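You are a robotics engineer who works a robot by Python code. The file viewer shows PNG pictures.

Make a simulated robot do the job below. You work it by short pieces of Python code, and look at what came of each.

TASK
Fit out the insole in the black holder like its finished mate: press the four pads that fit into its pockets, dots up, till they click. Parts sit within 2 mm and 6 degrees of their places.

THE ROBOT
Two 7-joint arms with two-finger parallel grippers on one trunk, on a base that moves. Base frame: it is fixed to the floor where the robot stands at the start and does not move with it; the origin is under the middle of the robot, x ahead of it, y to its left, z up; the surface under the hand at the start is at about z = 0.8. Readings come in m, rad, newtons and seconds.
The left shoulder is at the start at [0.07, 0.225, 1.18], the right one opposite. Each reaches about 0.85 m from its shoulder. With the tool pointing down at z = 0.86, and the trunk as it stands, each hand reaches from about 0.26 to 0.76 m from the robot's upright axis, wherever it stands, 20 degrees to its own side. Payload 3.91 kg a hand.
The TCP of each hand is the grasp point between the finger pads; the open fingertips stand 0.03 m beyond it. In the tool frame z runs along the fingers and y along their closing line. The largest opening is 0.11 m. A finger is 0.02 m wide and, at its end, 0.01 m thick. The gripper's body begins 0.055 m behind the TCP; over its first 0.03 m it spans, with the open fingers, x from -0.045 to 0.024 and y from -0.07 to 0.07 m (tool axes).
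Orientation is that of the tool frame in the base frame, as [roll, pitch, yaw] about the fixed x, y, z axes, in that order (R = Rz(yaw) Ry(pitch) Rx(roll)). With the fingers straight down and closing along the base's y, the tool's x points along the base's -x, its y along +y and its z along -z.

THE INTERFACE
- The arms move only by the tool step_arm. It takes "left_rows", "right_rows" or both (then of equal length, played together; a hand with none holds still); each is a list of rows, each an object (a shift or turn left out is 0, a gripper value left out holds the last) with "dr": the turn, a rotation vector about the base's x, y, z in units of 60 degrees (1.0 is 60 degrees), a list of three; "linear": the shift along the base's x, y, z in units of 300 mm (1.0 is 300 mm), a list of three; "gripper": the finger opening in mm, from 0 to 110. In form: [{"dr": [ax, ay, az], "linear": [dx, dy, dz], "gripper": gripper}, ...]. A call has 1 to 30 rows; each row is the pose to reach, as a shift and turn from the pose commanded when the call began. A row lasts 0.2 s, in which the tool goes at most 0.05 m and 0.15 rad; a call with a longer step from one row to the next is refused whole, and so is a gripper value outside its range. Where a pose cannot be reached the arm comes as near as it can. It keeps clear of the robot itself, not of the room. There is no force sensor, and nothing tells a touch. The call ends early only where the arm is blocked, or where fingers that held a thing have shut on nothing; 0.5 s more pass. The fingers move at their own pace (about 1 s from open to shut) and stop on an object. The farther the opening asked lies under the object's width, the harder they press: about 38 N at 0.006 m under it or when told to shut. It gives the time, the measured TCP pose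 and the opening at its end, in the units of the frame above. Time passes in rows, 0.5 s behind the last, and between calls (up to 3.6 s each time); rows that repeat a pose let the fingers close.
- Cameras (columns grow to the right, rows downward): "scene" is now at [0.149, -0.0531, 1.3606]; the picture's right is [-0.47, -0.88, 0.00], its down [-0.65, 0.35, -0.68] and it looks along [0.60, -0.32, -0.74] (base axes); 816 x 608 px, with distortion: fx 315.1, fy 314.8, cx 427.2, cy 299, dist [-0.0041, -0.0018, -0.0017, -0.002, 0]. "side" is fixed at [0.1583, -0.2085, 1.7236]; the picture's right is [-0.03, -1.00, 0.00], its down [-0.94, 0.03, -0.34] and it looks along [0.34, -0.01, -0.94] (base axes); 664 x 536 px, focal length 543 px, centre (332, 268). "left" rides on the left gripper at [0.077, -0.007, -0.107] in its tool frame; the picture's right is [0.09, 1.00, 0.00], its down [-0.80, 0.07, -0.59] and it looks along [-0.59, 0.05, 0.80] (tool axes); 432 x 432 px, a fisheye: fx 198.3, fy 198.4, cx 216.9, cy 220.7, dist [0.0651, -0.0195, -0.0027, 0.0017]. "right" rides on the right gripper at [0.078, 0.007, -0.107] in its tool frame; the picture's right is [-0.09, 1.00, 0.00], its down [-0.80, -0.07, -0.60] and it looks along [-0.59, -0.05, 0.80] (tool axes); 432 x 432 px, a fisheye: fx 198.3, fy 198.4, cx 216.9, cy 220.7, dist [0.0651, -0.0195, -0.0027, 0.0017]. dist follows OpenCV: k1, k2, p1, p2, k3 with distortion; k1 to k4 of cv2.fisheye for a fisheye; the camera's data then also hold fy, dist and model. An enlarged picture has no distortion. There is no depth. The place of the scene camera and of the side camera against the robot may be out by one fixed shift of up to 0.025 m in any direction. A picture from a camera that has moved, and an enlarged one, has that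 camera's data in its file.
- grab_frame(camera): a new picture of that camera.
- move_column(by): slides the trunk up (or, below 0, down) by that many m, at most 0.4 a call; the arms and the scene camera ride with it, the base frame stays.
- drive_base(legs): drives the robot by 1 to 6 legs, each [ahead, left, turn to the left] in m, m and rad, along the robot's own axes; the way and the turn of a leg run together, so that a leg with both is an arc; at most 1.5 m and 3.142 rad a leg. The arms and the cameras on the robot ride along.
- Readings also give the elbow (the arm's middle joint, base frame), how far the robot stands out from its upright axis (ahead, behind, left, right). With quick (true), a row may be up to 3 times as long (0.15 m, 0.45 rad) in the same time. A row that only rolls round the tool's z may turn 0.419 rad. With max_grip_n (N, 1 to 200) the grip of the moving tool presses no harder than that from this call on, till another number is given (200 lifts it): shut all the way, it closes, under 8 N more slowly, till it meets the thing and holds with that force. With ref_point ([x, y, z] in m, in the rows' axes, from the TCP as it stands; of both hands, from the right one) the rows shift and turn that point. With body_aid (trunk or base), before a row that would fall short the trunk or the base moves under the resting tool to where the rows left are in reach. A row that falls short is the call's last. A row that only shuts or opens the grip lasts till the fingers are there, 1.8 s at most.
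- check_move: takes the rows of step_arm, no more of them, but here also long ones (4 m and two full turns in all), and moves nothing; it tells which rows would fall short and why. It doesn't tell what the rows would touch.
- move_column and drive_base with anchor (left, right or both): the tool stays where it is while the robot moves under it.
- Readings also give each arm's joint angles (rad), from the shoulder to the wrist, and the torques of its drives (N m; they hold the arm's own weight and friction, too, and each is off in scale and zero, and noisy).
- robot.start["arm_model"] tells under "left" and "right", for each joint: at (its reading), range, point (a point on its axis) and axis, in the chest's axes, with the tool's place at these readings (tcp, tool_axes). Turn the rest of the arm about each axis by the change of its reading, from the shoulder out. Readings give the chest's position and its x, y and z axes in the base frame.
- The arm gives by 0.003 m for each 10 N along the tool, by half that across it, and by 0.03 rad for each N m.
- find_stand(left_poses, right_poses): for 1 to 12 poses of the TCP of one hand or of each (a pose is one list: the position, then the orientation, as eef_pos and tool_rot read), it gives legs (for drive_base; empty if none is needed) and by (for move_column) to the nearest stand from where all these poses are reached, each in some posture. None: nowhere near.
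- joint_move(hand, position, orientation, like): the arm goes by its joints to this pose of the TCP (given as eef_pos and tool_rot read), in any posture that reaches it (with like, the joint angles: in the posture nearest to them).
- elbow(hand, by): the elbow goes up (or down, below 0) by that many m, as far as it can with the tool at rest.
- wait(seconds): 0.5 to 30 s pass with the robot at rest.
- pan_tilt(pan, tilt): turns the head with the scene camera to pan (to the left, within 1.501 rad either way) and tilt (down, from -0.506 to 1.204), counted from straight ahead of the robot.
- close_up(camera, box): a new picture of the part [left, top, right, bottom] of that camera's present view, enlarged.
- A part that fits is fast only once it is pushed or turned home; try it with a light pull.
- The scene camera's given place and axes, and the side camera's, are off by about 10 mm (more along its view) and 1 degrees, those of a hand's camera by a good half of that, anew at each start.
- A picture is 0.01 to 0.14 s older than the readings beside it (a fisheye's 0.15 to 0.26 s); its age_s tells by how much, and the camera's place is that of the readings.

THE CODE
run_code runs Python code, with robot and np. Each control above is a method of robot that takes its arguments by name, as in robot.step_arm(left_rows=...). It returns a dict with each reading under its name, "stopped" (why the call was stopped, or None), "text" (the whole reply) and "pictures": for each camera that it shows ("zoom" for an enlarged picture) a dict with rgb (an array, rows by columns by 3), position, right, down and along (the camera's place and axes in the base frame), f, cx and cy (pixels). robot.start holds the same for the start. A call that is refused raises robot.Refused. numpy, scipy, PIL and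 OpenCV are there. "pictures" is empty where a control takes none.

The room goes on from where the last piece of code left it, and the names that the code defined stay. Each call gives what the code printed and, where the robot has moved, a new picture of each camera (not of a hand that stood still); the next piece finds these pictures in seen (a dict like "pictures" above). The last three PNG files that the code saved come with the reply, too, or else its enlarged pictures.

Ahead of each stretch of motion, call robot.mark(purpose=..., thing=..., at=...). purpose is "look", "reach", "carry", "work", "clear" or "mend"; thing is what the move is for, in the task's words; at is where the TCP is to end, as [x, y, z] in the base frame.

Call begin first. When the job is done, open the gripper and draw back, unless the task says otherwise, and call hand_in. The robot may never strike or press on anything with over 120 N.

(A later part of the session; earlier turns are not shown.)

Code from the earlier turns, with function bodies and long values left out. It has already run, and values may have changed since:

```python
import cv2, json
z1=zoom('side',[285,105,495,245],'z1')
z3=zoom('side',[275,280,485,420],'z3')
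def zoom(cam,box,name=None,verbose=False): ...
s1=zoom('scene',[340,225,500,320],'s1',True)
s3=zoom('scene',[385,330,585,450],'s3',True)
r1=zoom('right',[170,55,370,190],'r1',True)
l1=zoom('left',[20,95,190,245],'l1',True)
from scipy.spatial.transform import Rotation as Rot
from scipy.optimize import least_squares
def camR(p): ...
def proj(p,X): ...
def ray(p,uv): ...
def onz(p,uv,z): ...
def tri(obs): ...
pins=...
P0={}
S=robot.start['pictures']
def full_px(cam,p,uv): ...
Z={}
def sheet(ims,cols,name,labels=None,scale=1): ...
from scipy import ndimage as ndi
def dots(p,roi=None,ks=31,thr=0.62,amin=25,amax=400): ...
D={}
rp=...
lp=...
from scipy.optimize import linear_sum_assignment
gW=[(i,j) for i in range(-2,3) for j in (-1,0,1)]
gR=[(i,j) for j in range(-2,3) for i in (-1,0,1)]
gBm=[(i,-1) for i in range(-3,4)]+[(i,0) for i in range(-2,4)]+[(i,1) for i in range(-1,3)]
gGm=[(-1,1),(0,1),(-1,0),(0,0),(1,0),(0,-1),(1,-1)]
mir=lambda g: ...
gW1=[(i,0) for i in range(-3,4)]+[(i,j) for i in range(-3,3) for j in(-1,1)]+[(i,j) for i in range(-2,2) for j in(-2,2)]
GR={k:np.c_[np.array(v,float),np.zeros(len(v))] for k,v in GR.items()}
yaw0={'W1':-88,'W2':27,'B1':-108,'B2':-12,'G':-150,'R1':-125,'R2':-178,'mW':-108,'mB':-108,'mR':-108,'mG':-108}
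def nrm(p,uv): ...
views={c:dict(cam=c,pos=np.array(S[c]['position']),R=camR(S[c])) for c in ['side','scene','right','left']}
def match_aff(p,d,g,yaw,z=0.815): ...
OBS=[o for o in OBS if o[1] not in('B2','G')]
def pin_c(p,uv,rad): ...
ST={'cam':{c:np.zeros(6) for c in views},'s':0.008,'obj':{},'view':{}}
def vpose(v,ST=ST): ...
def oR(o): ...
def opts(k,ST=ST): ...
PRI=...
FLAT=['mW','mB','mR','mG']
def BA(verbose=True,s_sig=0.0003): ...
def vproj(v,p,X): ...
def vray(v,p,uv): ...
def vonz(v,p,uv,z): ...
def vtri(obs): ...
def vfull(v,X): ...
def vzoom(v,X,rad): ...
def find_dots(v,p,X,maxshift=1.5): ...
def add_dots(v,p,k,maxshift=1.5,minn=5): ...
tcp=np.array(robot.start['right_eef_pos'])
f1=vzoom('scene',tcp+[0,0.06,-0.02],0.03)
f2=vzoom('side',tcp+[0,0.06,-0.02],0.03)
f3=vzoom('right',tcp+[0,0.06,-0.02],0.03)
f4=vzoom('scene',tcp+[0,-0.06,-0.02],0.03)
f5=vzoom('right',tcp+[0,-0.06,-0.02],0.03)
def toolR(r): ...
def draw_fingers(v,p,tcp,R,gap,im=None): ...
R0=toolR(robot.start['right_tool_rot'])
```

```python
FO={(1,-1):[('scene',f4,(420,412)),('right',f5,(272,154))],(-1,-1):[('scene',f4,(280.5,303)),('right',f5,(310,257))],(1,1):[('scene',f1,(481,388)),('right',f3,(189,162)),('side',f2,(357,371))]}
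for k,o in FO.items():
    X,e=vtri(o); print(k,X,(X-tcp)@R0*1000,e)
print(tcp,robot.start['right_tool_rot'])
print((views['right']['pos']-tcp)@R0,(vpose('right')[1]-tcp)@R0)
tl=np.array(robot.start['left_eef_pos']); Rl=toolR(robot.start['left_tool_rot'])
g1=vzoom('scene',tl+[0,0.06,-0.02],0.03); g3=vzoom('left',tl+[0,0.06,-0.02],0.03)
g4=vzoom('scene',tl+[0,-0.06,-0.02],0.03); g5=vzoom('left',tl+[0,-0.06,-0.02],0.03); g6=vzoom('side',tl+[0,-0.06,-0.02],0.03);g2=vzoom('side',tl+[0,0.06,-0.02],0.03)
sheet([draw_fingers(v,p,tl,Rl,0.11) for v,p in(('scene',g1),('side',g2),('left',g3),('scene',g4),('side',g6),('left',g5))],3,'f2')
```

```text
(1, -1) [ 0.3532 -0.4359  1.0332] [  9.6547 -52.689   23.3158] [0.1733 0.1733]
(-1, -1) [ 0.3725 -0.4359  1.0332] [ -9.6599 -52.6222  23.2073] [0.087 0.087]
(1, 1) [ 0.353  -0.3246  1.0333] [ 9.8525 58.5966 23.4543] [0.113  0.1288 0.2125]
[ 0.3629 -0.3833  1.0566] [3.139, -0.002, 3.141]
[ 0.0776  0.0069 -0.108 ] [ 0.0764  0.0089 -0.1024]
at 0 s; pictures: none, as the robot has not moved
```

View /workdir/runs/start0/f2.png

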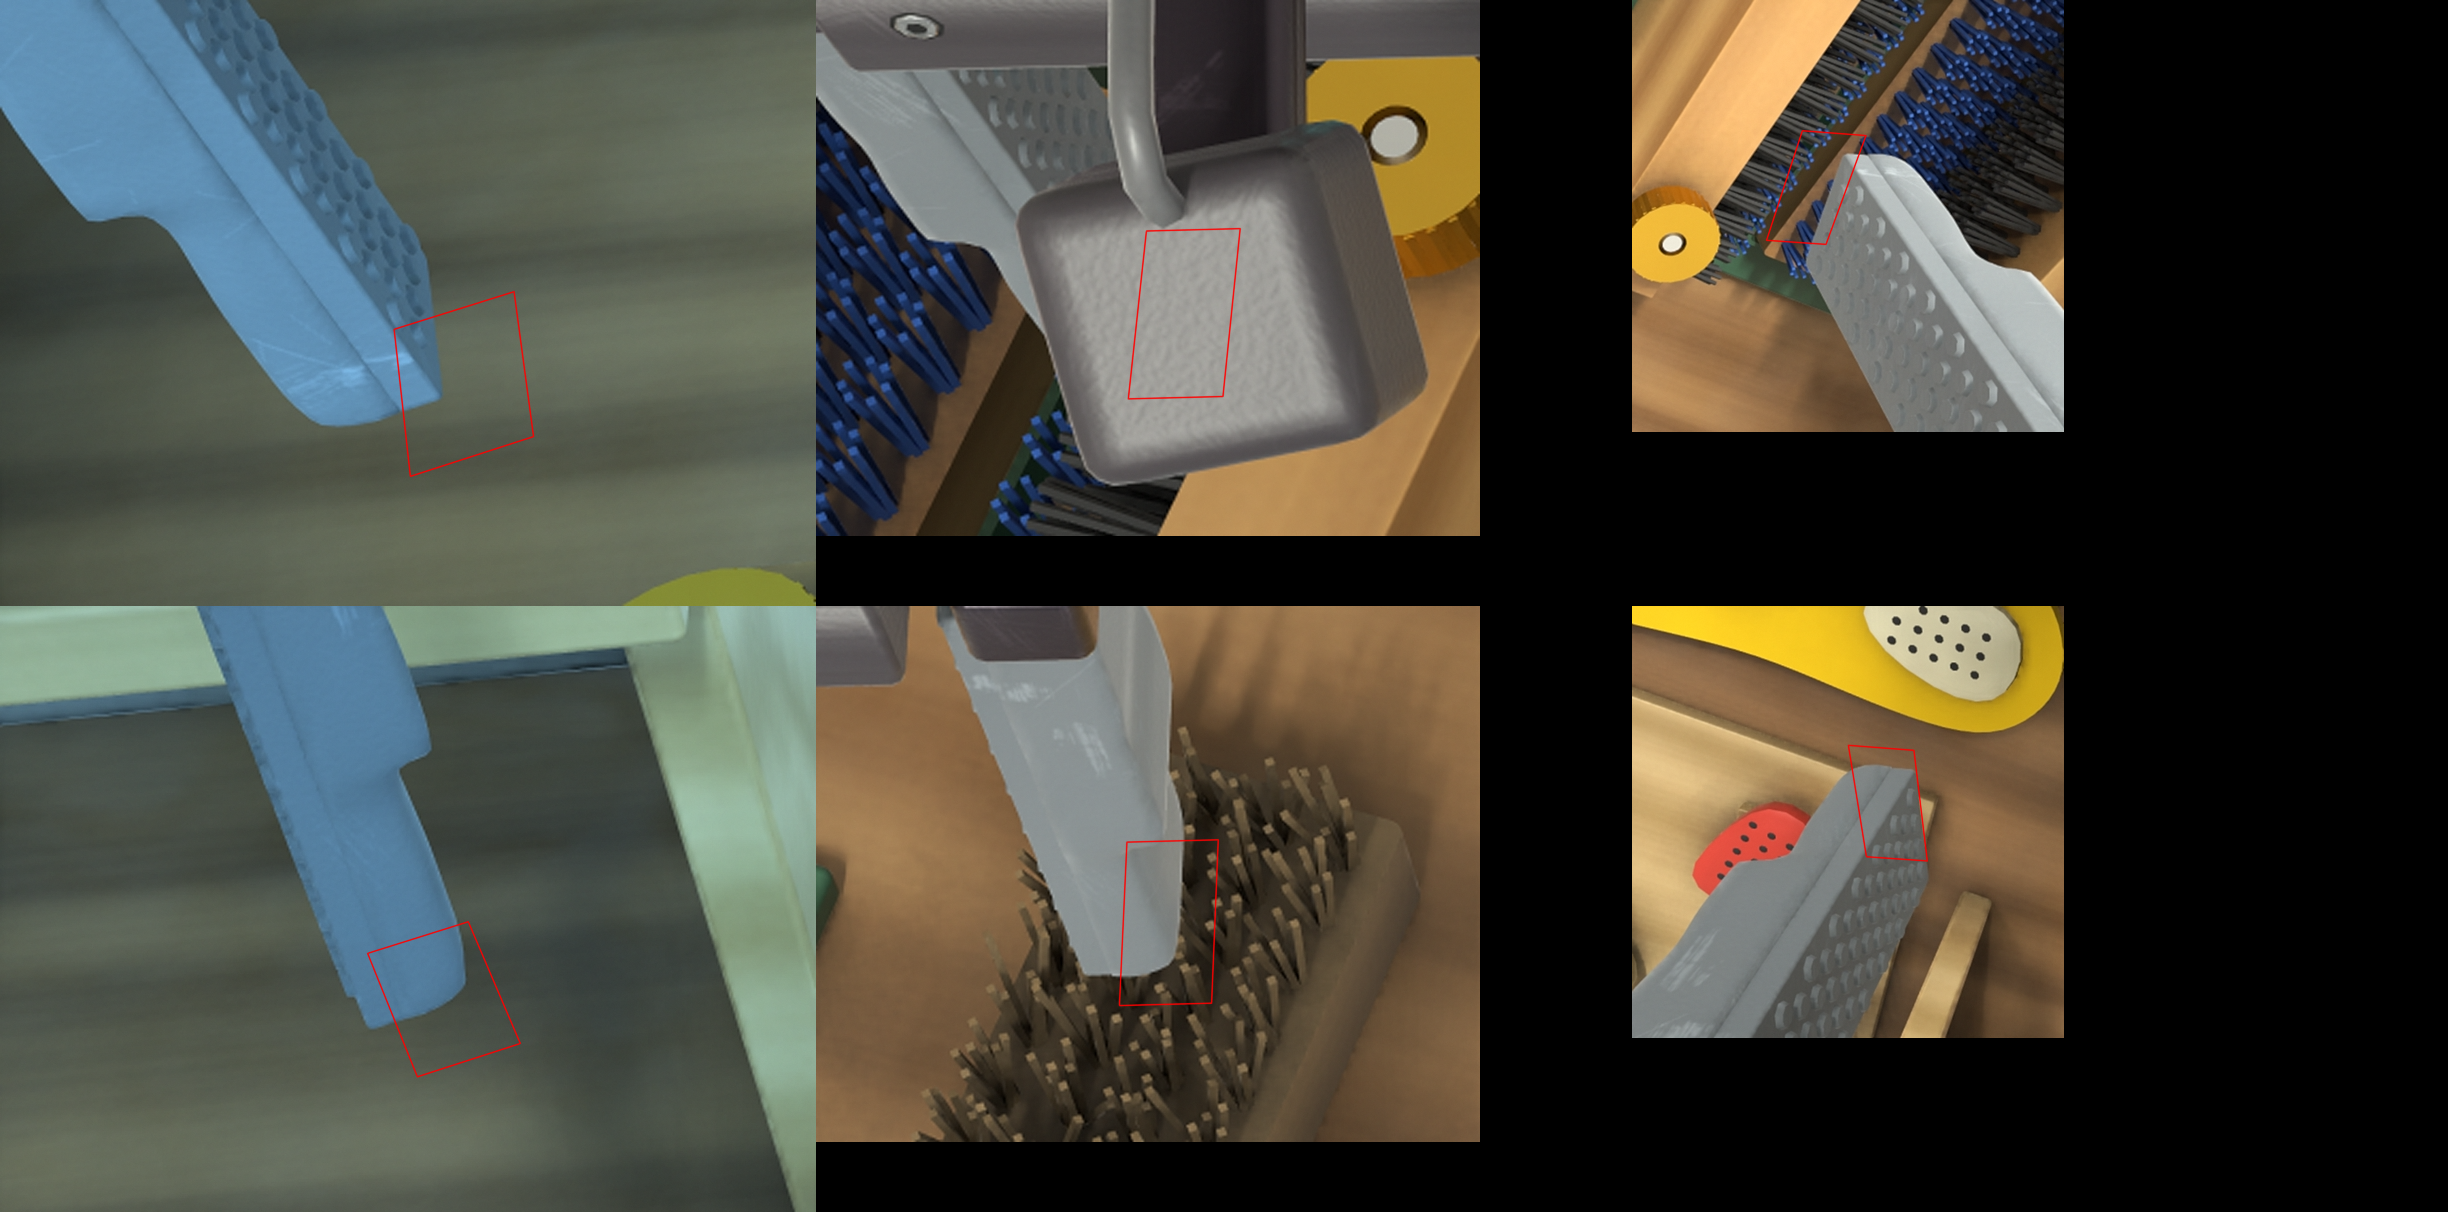

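```python
FL={(1,1):[('scene',g1,(442,399)),('left',g3,(1845-1632,153))],(-1,1):[('scene',g1,(428,259)),('left',g3,(1805-1632,267))],(1,-1):[('scene',g4,(370,1029-606)),('side',g6,(1084-816,975-606)),('left',g5,(1914-1632,769-606))]}
for k,o in FL.items():
    X,e=vtri(o); print(k,X,(X-tl)@Rl*1000,e)
FIX={}
def BA(verbose=True,s_sig=0.00002,show=None):
    cams=list(ST['cam']); objs=sorted({o[1] for o in OBS if o[1] not in FIX}); vs=list(ST['view'])
    def un(x):
        T={'cam':{},'obj':{},'view':{},'s':x[0]};i=1
        for grp,keys in(('cam',cams),('obj',objs),('view',vs)):
            for c in keys: T[grp][c]=x[i:i+6];i+=6
        return T
    x0=np.concatenate([[ST['s']]]+[ST['cam'][c] for c in cams]+[ST['obj'][k] for k in objs]+[ST['view'][v] for v in vs])
    def res(x,det=False):
        T=un(x); VP={v:vpose(v,T) for v in {o[0] for o in OBS}}; OP={k:opts(k,T) for k in objs}; OP.update(FIX); r=[]
        for v,k,idx,uv,sg in OBS:
            R,t=VP[v]; c=(OP[k][idx]-t)@R; r.append(((c[:,:2]/c[:,2:]-uv)/sg).ravel())
        if det: return r
        for c in cams: r.append(T['cam'][c]/PRI[c])
        for v in vs: r.append(T['view'][v]/views[v].get('sig',[.0005]*3+[.002]*3))
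        for k in objs:
            if k.startswith('pin'): r.append(T['obj'][k][3:]); r.append([(T['obj'][k][2]-T['obj']['pin0'][2])/0.0002])
            if k in FLAT: r.append(T['obj'][k][3:5]/0.003)
        r.append([(T['s']-0.008)/s_sig])
        return np.concatenate(r)
    sol=least_squares(res,x0,x_scale=0.01,method='lm'); T=un(sol.x)
    for g in('cam','obj','view'): ST[g].update(T[g])
    ST['s']=T['s']
    sd=un(np.sqrt(np.diag(np.linalg.inv(sol.jac.T@sol.jac))))
    if verbose:
        print('cost',sol.cost,len(sol.fun),'s',T['s'],sd['s'])
        for c in cams: print(c,(T['cam'][c][:3]*1000).round(1),np.degrees(T['cam'][c][3:]).round(2),'sd',(sd['cam'][c][:3]*1000).round(1))
        for v in vs: print(v,(T['view'][v][:3]*1000).round(2),np.degrees(T['view'][v][3:]).round(2))
        for k in objs:
            if show is None or k in show: print(k,T['obj'][k][:3],np.degrees(T['obj'][k][3:]).round(1),'sd',(sd['obj'][k][:3]*1000).round(1))
        print([(o[0],o[1],round(float(np.sqrt((r**2).mean())),1)) for o,r in zip(OBS,res(sol.x,True)) if np.sqrt((r**2).mean())>1.5])
for nm,F,t_,R_,sg in(('fr',FO,tcp,R0,0.0004),('fl',FL,tl,Rl,0.001)):
    for k,o in F.items():
        X=t_+R_@np.array([k[0]*0.0097,k[1]*0.0556,0.0298]); FIX[nm+str(k)]=X[None]
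        for v,p,uv in o: OBS.append((v,nm+str(k),np.array([0]),nrm(p,np.array(uv,float)),sg/np.linalg.norm(X-p['position'])))
BA()
# manual corners
sd_=lambda k,u,v:('side',Z['side',k],(u%400+132,v%400+68))
sc_=lambda k,u,v:('scene',Z['scene',k],(u%400+208,v%400+103))
rr_=lambda k,u,v:('right',Z['right',k],(u%432,v%432))
ll_=lambda k,u,v:('left',Z['left',k],(u%432,v%432))
print('pocketB tip',vtri([sd_('pB',33,1321),sc_('pB',14,1395),rr_('pB',1205,306),ll_('pW',108,225)]))
print('pocketB other',vtri([sd_('pB',369,1397),sc_('pB',360,1319),rr_('pB',924,254)]))
print('board far left',vtri([sd_('W1',81,55),sc_('W1',44,154)]))
print('board near right',vtri([('scene',s1,(768,400)),rr_('B2',909,433),ll_('B2',940,482)]))
print('board far right',vtri([sc_('G',1557,134),rr_('G',467,1098),ll_('B2',1037,800),('side',z1,(629,229))]))
print('sign',vtri([('scene',s1,(621,108)),('side',z1,(607,159))]),vtri([('scene',s1,(368,131)),('side',z1,(382,100))]))
print('B1 tip top',vtri([sd_('B1',852,192),sc_('B1',880,236)]),'bot',vtri([sd_('B1',849,213),sc_('B1',880,263)]))
print('B1 oth top',vtri([sd_('B1',1139,287),sc_('B1',1140,221)]),'bot',vtri([sd_('B1',1132,307),sc_('B1',1139,247)]))
print('mB tip top',vtri([sd_('mB',48,985),sc_('mB',39,1053)]),'oth top',vtri([sd_('mB',341,1092),sc_('mB',360,1035)]))
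print('B2 tip top',vtri([sd_('B2',927,719),sc_('B2',1006,686)]),'bot',vtri([sd_('B2',922,743),sc_('B2',1006,716)]))
```

```text
(1, 1) [0.5191 0.0612 1.0564] [10.5124 59.0655 22.3927] [0.0577 0.0577]
(-1, 1) [0.5404 0.0618 1.0548] [-10.7286  59.7018  23.9738] [0.2231 0.2231]
(1, -1) [ 0.519  -0.0506  1.0567] [ 10.5625 -52.6832  22.0829] [0.1663 0.1706 0.1565]
cost 37.91946345758096 1193 s 0.007997918072763297 8.784705541523323e-06
side [-14.7  -8.7  10.7] [ 0.24 -0.08 -0.02] sd [1.1 1.4 0.6]
scene [-3.5  1.4  1.2] [ 0.31  0.35 -0.22] sd [0.7 0.8 0.4]
right [-0.8 -6.1 10.8] [-0.39  0.32  0.08] sd [0.3 0.3 0.3]
left [-7.  -2.8 -0.9] [0.61 0.6  0.51] sd [0.4 0.4 0.5]
B1 [ 0.7161 -0.3651  0.8268] [  -0.    -0.1 -108.3] sd [0.6 0.5 0.8]
B2 [ 0.6236 -0.4069  0.8265] [  3.8  11.3 -21.5] sd [0.6 0.4 0.7]
G [ 0.6956 -0.4355  0.8238] [ -17.6    5.5 -152.4] sd [0.6 0.5 0.8]
R1 [ 0.6804 -0.1966  0.8245] [  -0.    -0.1 -125.2] sd [0.6 0.4 0.7]
R2 [ 0.6433 -0.2989  0.8247] [  -0.1   -0.1 -178.3] sd [0.6 0.4 0.6]
W1 [ 0.7679 -0.2085  0.8245] [ -0.1  -0.1 -88.3] sd [0.7 0.5 0.8]
W2 [ 0.7345 -0.286   0.8249] [-0.1 -0.  24.6] sd [0.7 0.5 0.8]
mB [ 0.5523 -0.1878  0.8157] [  -0.    -0.  -110.1] sd [0.5 0.3 0.6]
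mG [ 0.5042 -0.299   0.8137] [   0.    -0.  -110.1] sd [0.5 0.3 0.5]
mR [ 0.5305 -0.2564  0.8136] [  -0.    -0.1 -110.1] sd [0.5 0.3 0.5]
mW [ 0.5826 -0.1138  0.8138] [  -0.     0.  -110.1] sd [0.6 0.3 0.6]
pin0 [ 0.4325 -0.1706  0.8179] [0. 0. 0.] sd [0.5 0.3 0.5]
pin1 [ 0.3631 -0.1466  0.8179] [0. 0. 0.] sd [0.5 0.3 0.5]
pin2 [ 0.3888 -0.3484  0.8179] [0. 0. 0.] sd [0.4 0.3 0.5]
pin3 [ 0.2857 -0.3166  0.818 ] [0. 0. 0.] sd [0.4 0.3 0.5]
pin4 [ 0.3368 -0.4203  0.818 ] [0. 0. 0.] sd [0.4 0.3 0.5]
pin5 [ 0.2979 -0.4046  0.8179] [0. 0. 0.] sd [0.4 0.3 0.5]
[]
pocketB tip (array([ 0.3835, -0.2344,  0.8206]), array([0.1389, 0.1465, 0.1831, 0.1908]))
pocketB other (array([ 0.3658, -0.3014,  0.8207]), array([0.0797, 0.079 , 0.1544]))
board far left (array([ 0.8216, -0.1796,  0.8076]), array([0.1347, 0.1347]))
board near right (array([ 0.5497, -0.4468,  0.8064]), array([0.4909, 0.1831, 0.3885]))
board far right (array([ 0.716 , -0.5016,  0.8072]), array([0.3467, 0.1506, 0.1941, 0.1695]))
sign (array([ 0.744 , -0.4836,  0.8402]), array([0.5003, 0.5003])) (array([ 0.7902, -0.3528,  0.8396]), array([0.3011, 0.3011]))
B1 tip top (array([ 0.7181, -0.3306,  0.825 ]), array([0.2141, 0.2141])) bot (array([ 0.7187, -0.3309,  0.8152]), array([0.0524, 0.0524]))
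B1 oth top (array([ 0.692 , -0.3935,  0.8246]), array([0.1012, 0.1012])) bot (array([ 0.6918, -0.3934,  0.8161]), array([0.007, 0.007]))
mB tip top (array([ 0.5553, -0.1532,  0.814 ]), array([0.0432, 0.0432])) oth top (array([ 0.5293, -0.2162,  0.8117]), array([0.1882, 0.1882]))
B2 tip top (array([ 0.5952, -0.386 ,  0.8322]), array([0.0402, 0.0402])) bot (array([ 0.594 , -0.3863,  0.823 ]), array([0.0977, 0.0977]))
at 0 s; pictures: none, as the robot has not moved
```

```python
def rect(v,p,org,R,half=(0.04,0.04),res=0.0002):
    nx=int(round(2*half[0]/res));ny=int(round(2*half[1]/res))
    xs=(np.arange(nx)-nx/2)*res; ys=-(np.arange(ny)-ny/2)*res
    gx,gy=np.meshgrid(xs,ys); X=org+gx.reshape(-1,1)*R[:,0]+gy.reshape(-1,1)*R[:,1]
    u=vproj(v,p,X).astype(np.float32).reshape(ny,nx,2)
    return cv2.remap(p['rgb'],u[...,0],u[...,1],cv2.INTER_CUBIC)
def grid(im,step=50):
    im=im.copy();H,W=im.shape[:2]; o=im.copy()
    for x in range(W//2%step,W,step): o[:,x]=(0,255,255)
    for y in range(H//2%step,H,step): o[y,:]=(0,255,255)
    return cv2.addWeighted(im,0.7,o,0.3,0)
L=['mW','W2','W1','G','mR','R1','R2','mG','mB','B1','B2']
ims=[]
for k in L:
    o=ST['obj'][k];R=oR(o); ims.append(grid(rect('side',Z['side',k],o[:3]-R[:,2]*0.002,R)))
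sheet(ims,4,'rect',L)
# full-insole mosaics
def mosaic(v,org,R,half,res=0.0002,tiles=5):
    out=None;ps=[]
    for x in np.linspace(-half[0]*0.8,half[0]*0.8,tiles):
        ps.append(vzoom(v,org+R[:,0]*x,0.075))
    return ps
Rm=Rot.from_euler('z',-110.1,degrees=True).as_matrix()
MZ={v:mosaic(v,np.array([0.545,-0.205,0.81]),Rm,(0.14,0.06),tiles=4) for v in('side','scene')}
HZ={v:mosaic(v,np.array([0.355,-0.28,0.82]),Rm,(0.14,0.06),tiles=4) for v in('side','scene','right')}
print([[round(p['f']) for p in q] for q in list(MZ.values())+list(HZ.values())])
sheet([cv2.resize(p['rgb'],None,fx=.5,fy=.5) for q in list(MZ.values())+list(HZ.values()) for p in q],4,'mos')
```

```text
[[3552, 3552, 3467, 3509], [2802, 2802, 2798, 2841], [3310, 3310, 3310, 3310], [2432, 2459, 2526, 2627], [719, 743, 706, 683]]
at 0 s; pictures: rect.png, mos.png
```

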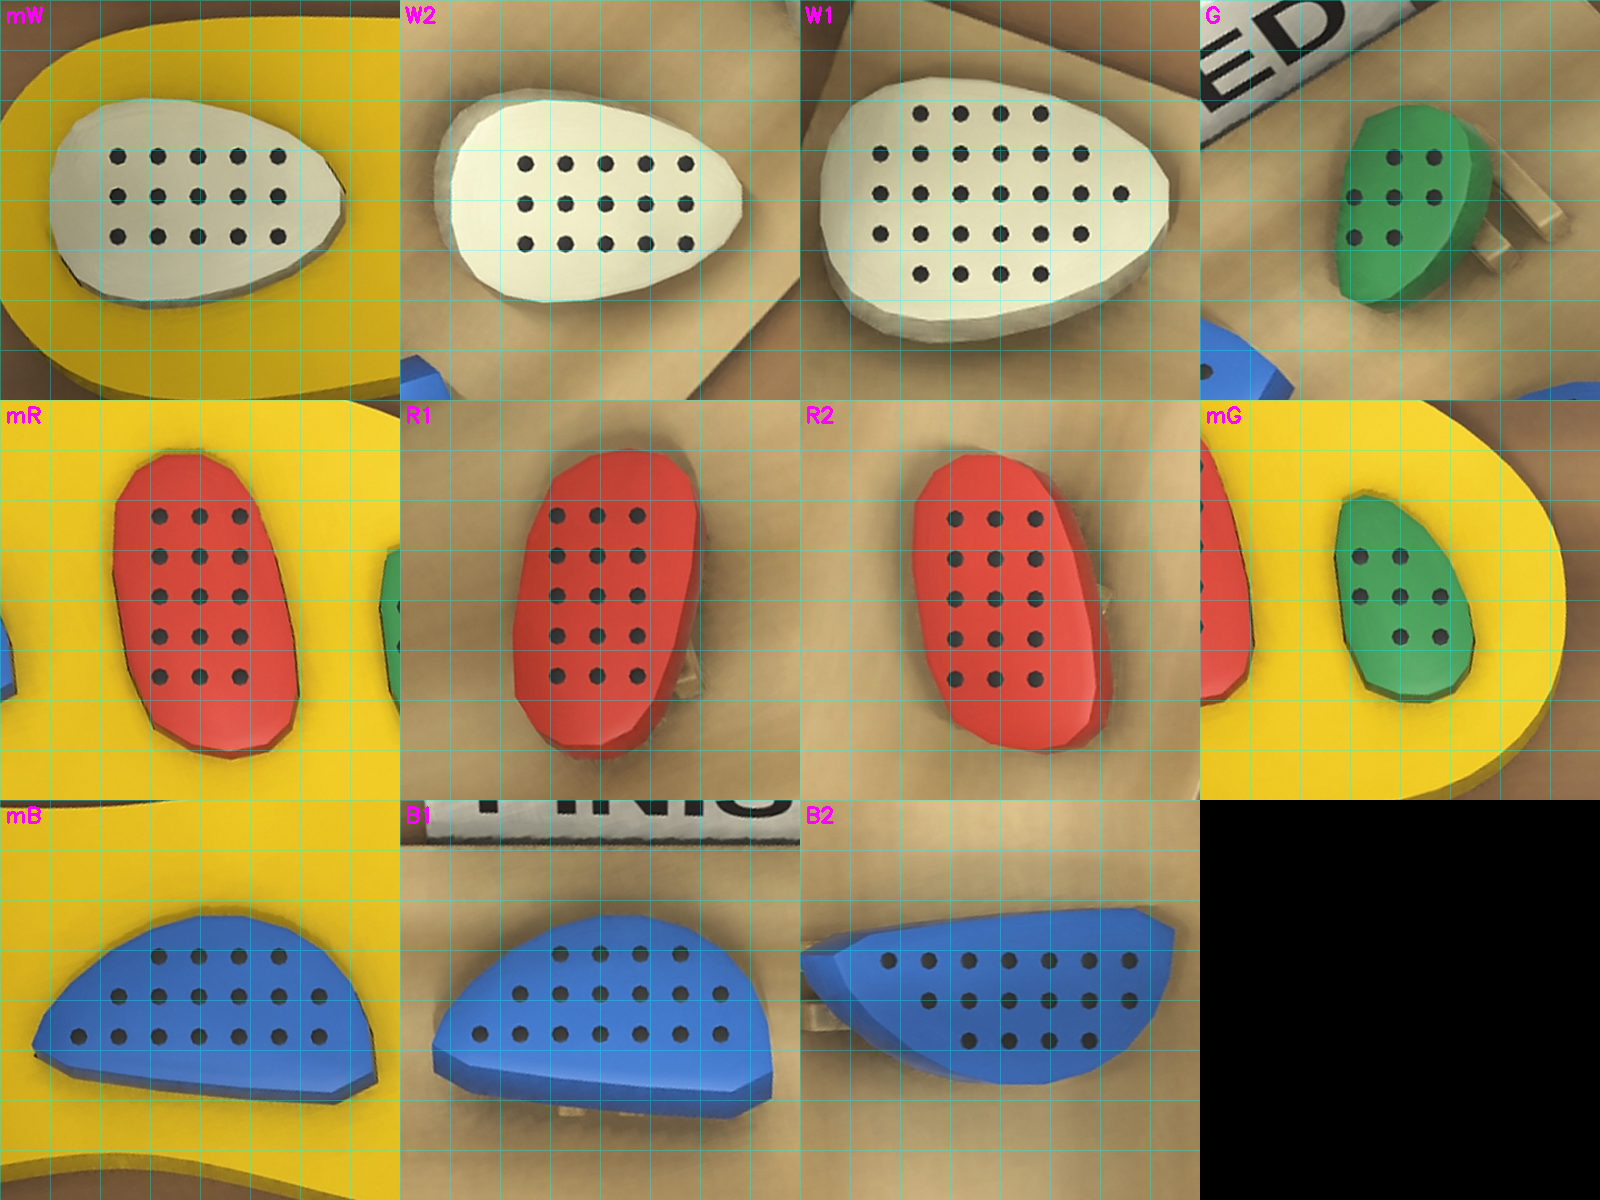

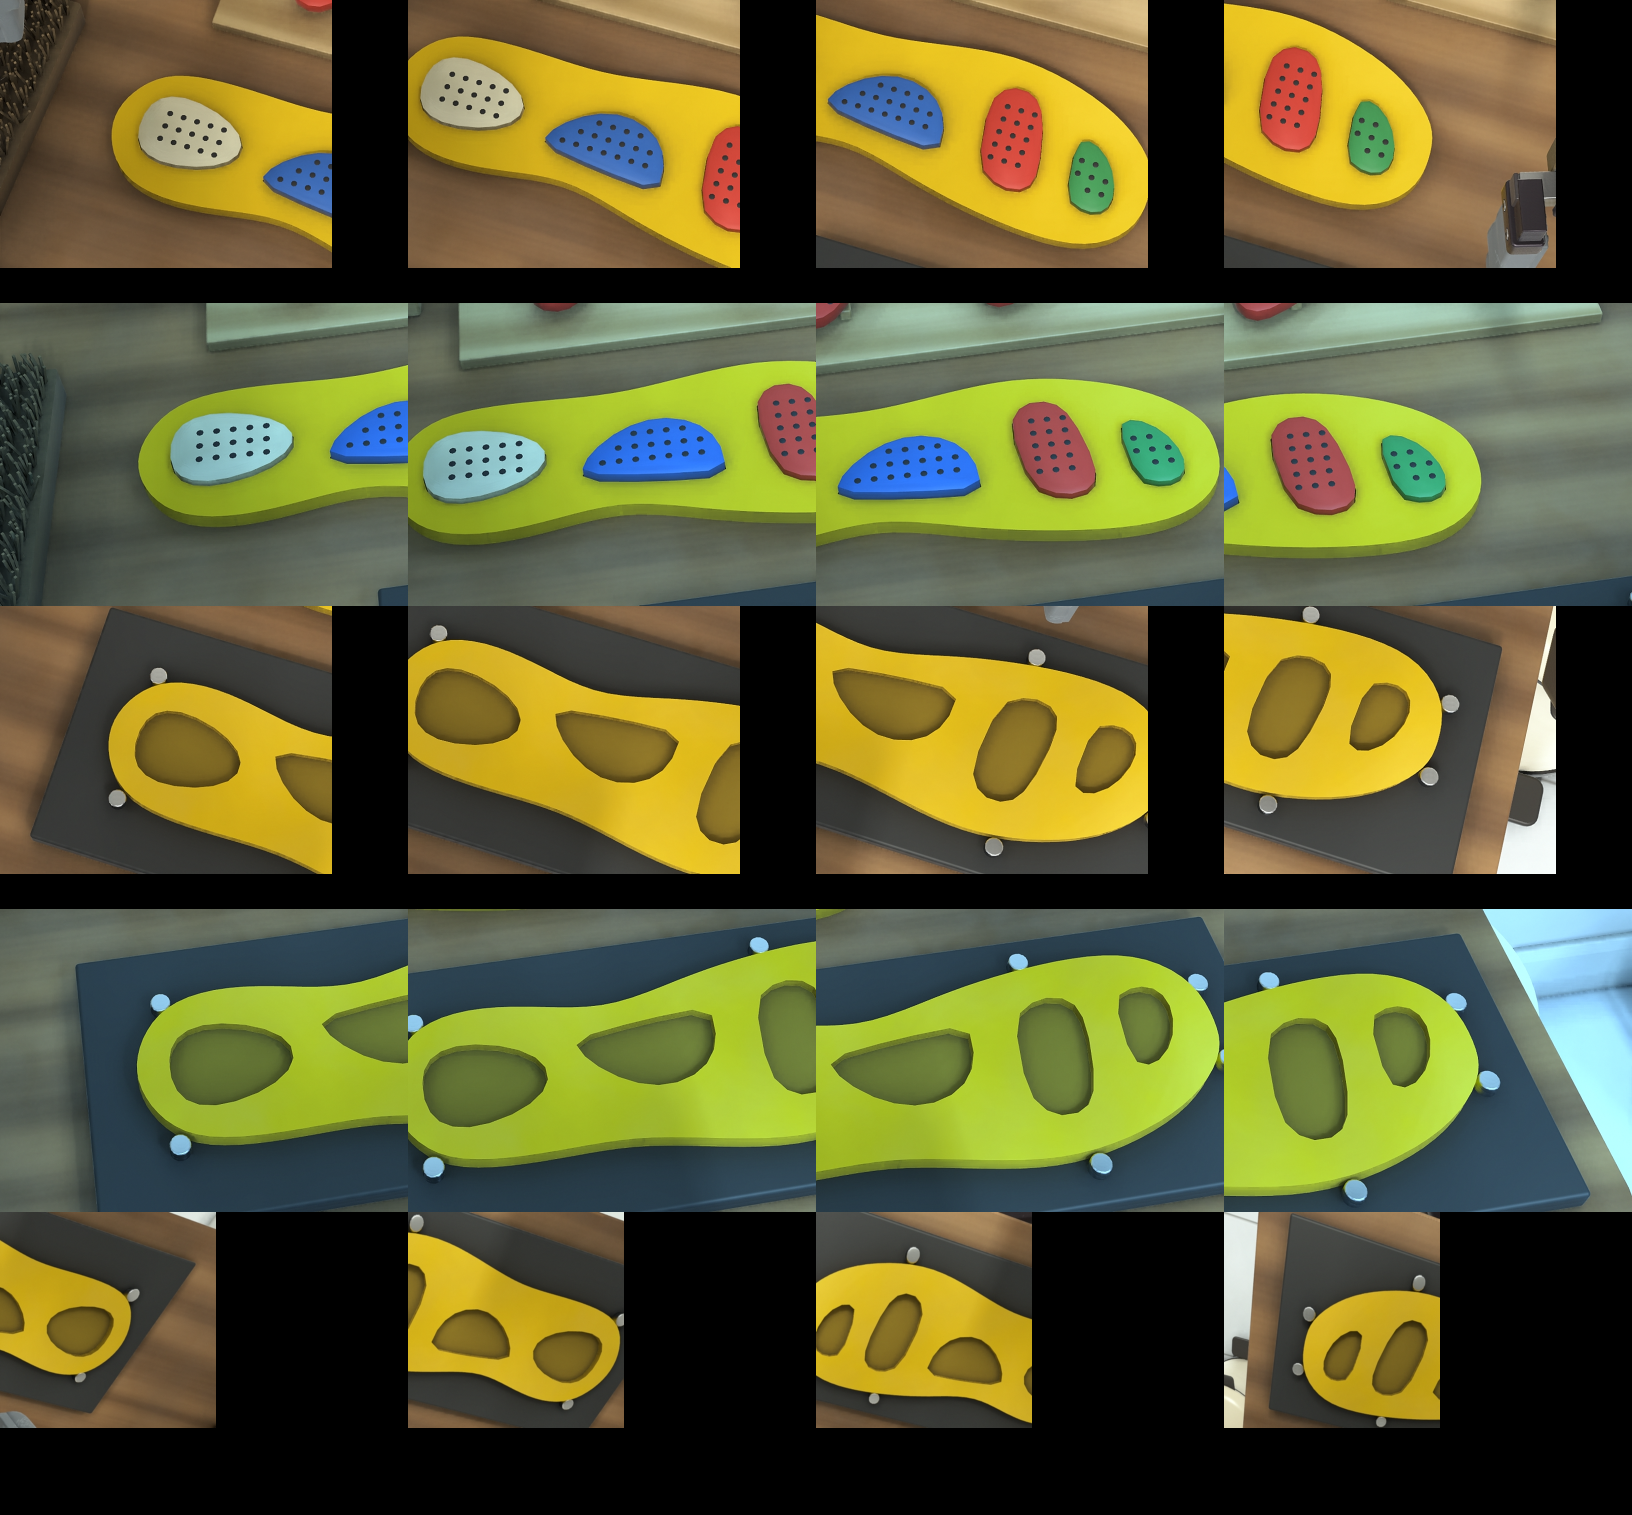

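```python
ZT=0.8206
def rectmos(v,ps,org,R,half,res=0.0002):
    acc=None
    for p in ps:
        im=rect(v,p,org,R,half,res).astype(np.float32); q=dict(p); H,W=p['rgb'].shape[:2]
        w=np.minimum.outer(np.minimum(np.arange(H),np.arange(H)[::-1]),np.minimum(np.arange(W),np.arange(W)[::-1])).astype(np.float32)
        q['rgb']=np.clip(w-3,0,None)**2; w=np.clip(rect(v,q,org,R,half,res),0,None)[...,None]
        acc=(im*w,w) if acc is None else (acc[0]+im*w,acc[1]+w)
    return (acc[0]/np.maximum(acc[1],1e-6)).clip(0,255).astype(np.uint8)
half=(0.16,0.065)
Ho=np.array([0.355,-0.28,ZT]); Mo=np.array([0.545,-0.205,0.8086])
HI={v:rectmos(v,HZ[v],Ho,Rm,half) for v in HZ}
MI={v:rectmos(v,MZ[v],Mo,Rm,half) for v in MZ}
sheet([HI['side'],HI['scene'],MI['side'][::-1],MI['scene'][::-1]],1,'mm')
def pockets(im):
    g=cv2.GaussianBlur(im[...,1].astype(np.float32)+im[...,0],(0,0),0.8)
    top=np.median(g[g>0.8*g.max()]); m=g>0.82*top
    lab,n=ndi.label(m); big=lab==np.argmax(np.bincount(lab.ravel())[1:])+1
    f=ndi.binary_fill_holes(big); lab,n=ndi.label(f&~big); out=[]
    for i in range(1,n+1):
        if (lab==i).sum()>5000: out.append(lab==i)
    out.sort(key=lambda a:ndi.center_of_mass(a)[1]); return f,out
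PK={}
for v in HI:
    f,o=pockets(HI[v]); PK[v]=(f,o)
    for a in o:
        M=cv2.moments(a.astype(np.uint8)); print(v,round((M['m10']/M['m00']-800)*.2,2),round(-(M['m01']/M['m00']-325)*.2,2),M['m00']*.04,round(np.degrees(-0.5*np.arctan2(2*M['mu11'],M['mu20']-M['mu02'])),2))
for k in FLAT: print(k,(ST['obj'][k][:3]-Mo)@Rm*1000)
```

```text
side -101.04 -1.95 1938.8400000000001 1.02
side -15.51 4.71 1845.76 3.01
side 54.31 1.85 1769.68 77.38
side 102.56 11.76 862.6800000000001 70.58
scene -101.07 -2.1 1939.96 1.12
scene -15.51 4.59 1847.88 3.05
scene 54.3 1.74 1774.8 77.4
scene 102.61 11.65 865.52 70.67
right -101.15 -1.94 1948.8400000000001 0.95
right -15.58 4.68 1839.96 2.97
right 54.24 1.85 1775.6000000000001 77.38
right 102.49 11.75 871.96 70.82
mW [-98.5604   3.9447   5.1886]
mB [-18.6293   1.0006   7.1229]
mR [53.2966  4.0527  4.9612]
mG [102.3003  -6.041    5.1208]
at 0 s; pictures: none, as the robot has not moved
```

View /workdir/runs/start0/mm.png

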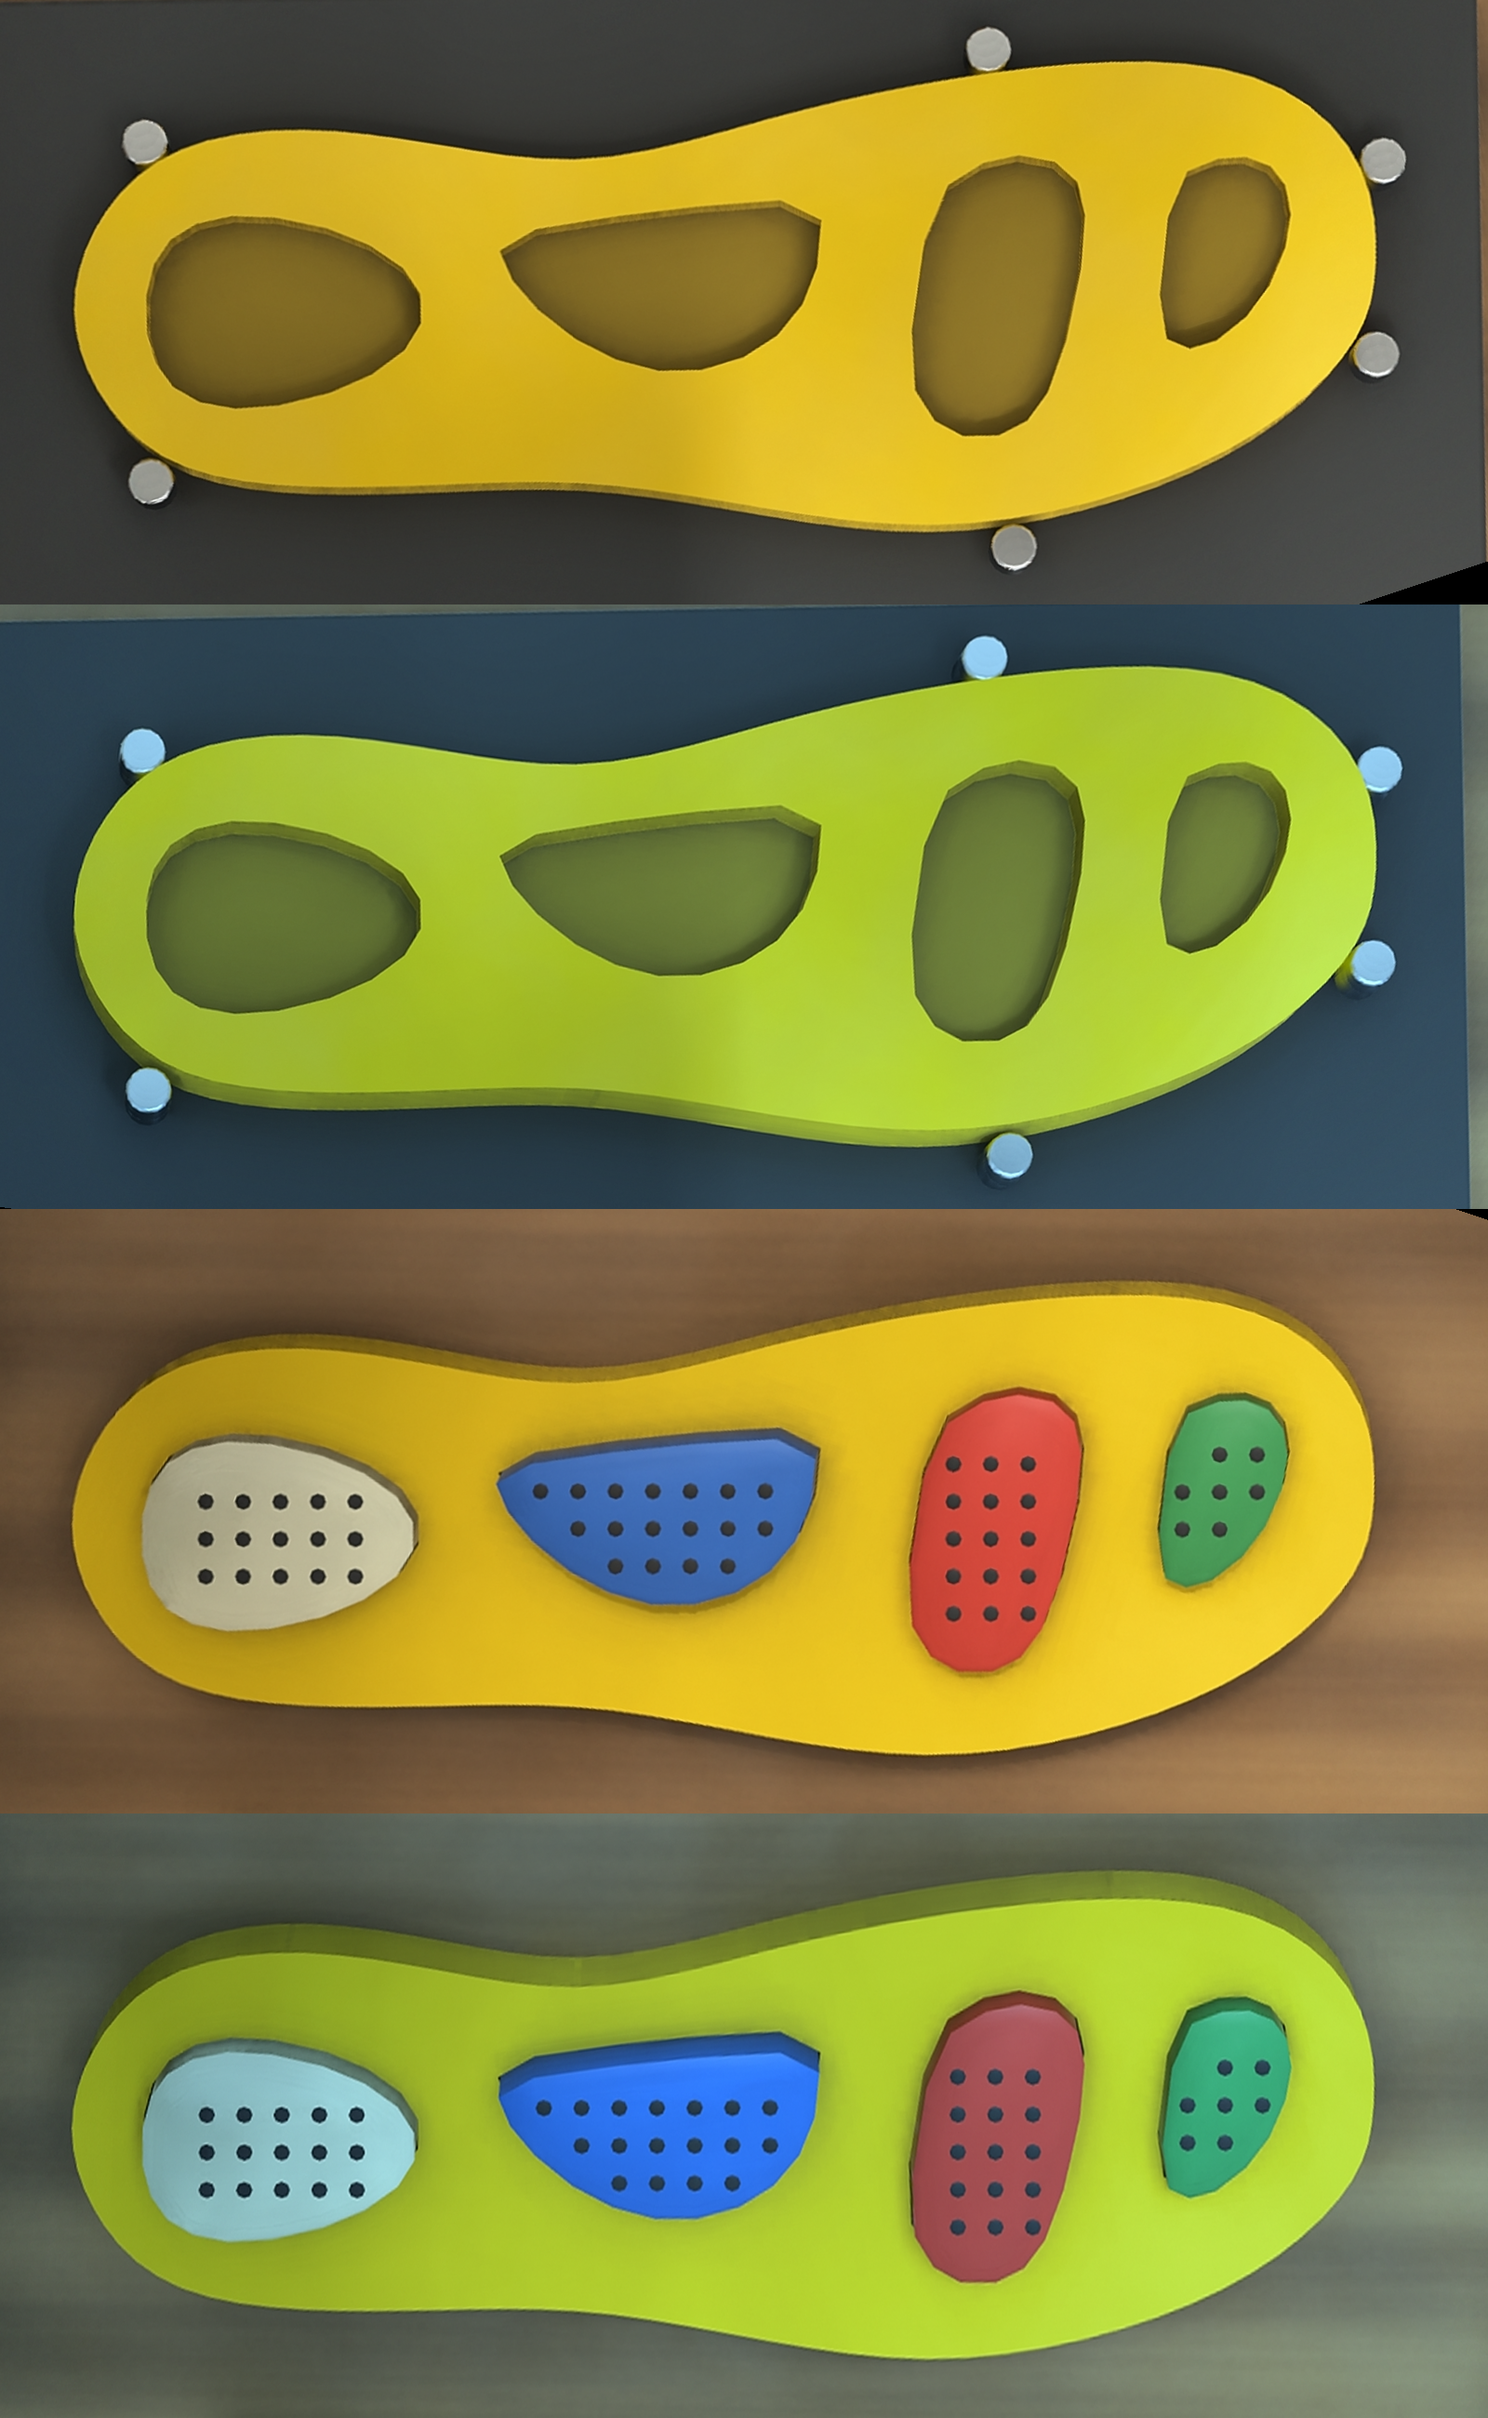

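```python
from scipy.spatial import cKDTree
def contour(m):
    c=max(cv2.findContours(m.astype(np.uint8),cv2.RETR_EXTERNAL,cv2.CHAIN_APPROX_NONE)[0],key=len)[:,0].astype(float)
    return ndi.gaussian_filter1d(c,2,axis=0,mode='wrap')
def normals(c):
    t=np.roll(c,-3,0)-np.roll(c,3,0); n=np.c_[t[:,1],-t[:,0]]; n/=np.linalg.norm(n,axis=1)[:,None]
    if ((c-c.mean(0))*n).sum()<0: n=-n
    return n
def refine(g,c,sign,w=5):
    n=normals(c); s=np.arange(-w,w+.01,0.1); P=c[:,None]+n[:,None]*s[None,:,None]
    v=ndi.map_coordinates(g,[P[...,1],P[...,0]],order=3); d=np.gradient(v,axis=1)*sign
    return c+n*s[d.argmax(1)][:,None],n
gray=lambda im:cv2.GaussianBlur(im[...,1].astype(np.float32)+im[...,0],(0,0),1.0)
tomm=lambda c:np.c_[(c[:,0]-800)*.2,-(c[:,1]-325)*.2]
topx=lambda c:np.c_[c[:,0]/.2+800,-c[:,1]/.2+325]
R2d=lambda a:np.array([[np.cos(a),-np.sin(a)],[np.sin(a),np.cos(a)]])
TT=[]
for v in('side','scene'):
    c,n=refine(gray(HI[v]),contour(PK[v][0]),-1,4); h=tomm(c)[::3]
    x=np.array([-0.5,-3.8,-0.013])
    for it in range(4):
        m=(h@R2d(x[2]).T+x[:2])*[1,-1]; e,n=refine(gray(MI[v]),topx(m),-1,5 if it==0 else 3); e=tomm(e)*[1,-1]
        sol=least_squares(lambda x:(((h@R2d(x[2]).T+x[:2])-e)*n).sum(1),x,loss='cauchy',f_scale=0.1); x=sol.x
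    print(v,x[:2],np.degrees(x[2]),np.median(abs(sol.fun))); TT.append(x)
x=np.mean(TT,0); TG={}; OUT={}
names={'W2':'mW','B2':'mB','R1':'mR','G':'mG'}
for i,(k,m) in enumerate(names.items()):
    q=(ST['obj'][m][:3]-Mo)@Rm*1000; h=(q[:2]*[1,-1]-x[:2])@R2d(x[2])
    yaw=np.radians(-110.1)-x[2]-(ST['obj'][m][5]-np.radians(-110.1))
    TG[k]=np.r_[Ho+Rm@np.r_[h,q[2]]/1000,0,0,yaw]; print(k,h,TG[k][:3],np.degrees(yaw))
    c,n=refine(gray(HI['side']),contour(PK['side'][1][i]),1,3); OUT[k]=(tomm(c)-h)@R2d(x[2]).T
def poly(im,u,col=(255,0,255),closed=True):
    cv2.polylines(im,[np.round(u*16).astype(np.int32)],closed,col,1,cv2.LINE_AA,4); return im
ims=[]
for v in('side','scene'):
  for k in names:
    o=ST['obj'][k];R=oR(o); im=rect(v,Z[v,k],o[:3]-R[:,2]*0.002,R); ims.append(poly(im,OUT[k]*[5,-5]+200))
sheet(ims,4,'ov',scale=1.2)
for k in names: print(k,cv2.approxPolyDP(OUT[k].astype(np.float32),0.2,True)[:,0].round(1).tolist())
```

```text
side [-0.4987 -3.9973] -1.0094622662460264 0.03985212184727354
scene [-0.5659 -3.7811] -1.0193544440107245 0.060453002414820455
W2 [-98.0118  -1.791 ] [ 0.387  -0.1873  0.8258] -109.05762130430426
B2 [-18.1453   2.5678] [ 0.3636 -0.2638  0.8277] -109.06749732887445
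R1 [53.8233  0.7895] [ 0.3372 -0.3308  0.8256] -109.07702054042245
G [102.6407  11.7491] [ 0.3308 -0.3804  0.8257] -109.05873047436451
W2 [[-28.799999237060547, 10.300000190734863], [-30.399999618530273, 4.300000190734863], [-30.5, -4.300000190734863], [-29.100000381469727, -8.199999809265137], [-29.0, -9.699999809265137], [-27.899999618530273, -11.899999618530273], [-25.200000762939453, -15.699999809265137], [-18.899999618530273, -19.399999618530273], [-11.800000190734863, -20.799999237060547], [-2.799999952316284, -20.299999237060547], [8.899999618530273, -17.600000381469727], [17.5, -14.0], [24.200000762939453, -9.300000190734863], [25.0, -8.399999618530273], [28.299999237060547, -3.0999999046325684], [28.200000762939453, 3.0999999046325684], [24.600000381469727, 8.899999618530273], [17.700000762939453, 13.800000190734863], [8.100000381469727, 17.700000762939453], [-3.200000047683716, 20.200000762939453], [-11.800000190734863, 20.600000381469727], [-19.5, 19.100000381469727], [-25.100000381469727, 15.800000190734863]]
B2 [[34.900001525878906, 14.399999618530273], [26.100000381469727, 19.0], [8.100000381469727, 17.899999618530273], [-10.0, 16.100000381469727], [-26.200000762939453, 13.699999809265137], [-33.70000076293945, 9.600000381469727], [-34.20000076293945, 8.800000190734863], [-31.600000381469727, 2.799999952316284], [-26.399999618530273, -3.5], [-17.799999237060547, -10.300000190734863], [-9.699999809265137, -14.600000381469727], [-0.6000000238418579, -17.200000762939453], [8.399999618530273, -17.200000762939453], [17.700000762939453, -14.600000381469727], [24.799999237060547, -10.199999809265137], [30.5, -3.5], [33.70000076293945, 4.199999809265137]]
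R1 [[13.300000190734863, 29.299999237060547], [5.699999809265137, 30.799999237060547], [-1.7999999523162842, 29.299999237060547], [-9.5, 24.600000381469727], [-14.800000190734863, 12.699999809265137], [-17.899999618530273, -6.300000190734863], [-17.399999618530273, -19.100000381469727], [-13.300000190734863, -25.899999618530273], [-7.400000095367432, -29.299999237060547], [0.30000001192092896, -29.299999237060547], [6.5, -26.200000762939453], [11.0, -20.200000762939453], [15.100000381469727, -9.5], [18.600000381469727, 6.099999904632568], [19.700000762939453, 17.700000762939453], [18.200000762939453, 24.700000762939453]]
G [[5.699999809265137, 19.399999618530273], [-0.5, 19.100000381469727], [-7.0, 16.600000381469727], [-11.300000190734863, 7.099999904632568], [-13.5, -9.699999809265137], [-12.5, -17.299999237060547], [-12.0, -19.299999237060547], [-7.199999809265137, -21.399999618530273], [-1.600000023841858, -19.899999618530273], [5.0, -14.800000190734863], [10.100000381469727, -8.199999809265137], [13.600000381469727, -0.20000000298023224], [14.899999618530273, 7.0], [13.800000190734863, 13.199999809265137], [10.699999809265137, 17.399999618530273]]
at 0 s; pictures: ov.png
```

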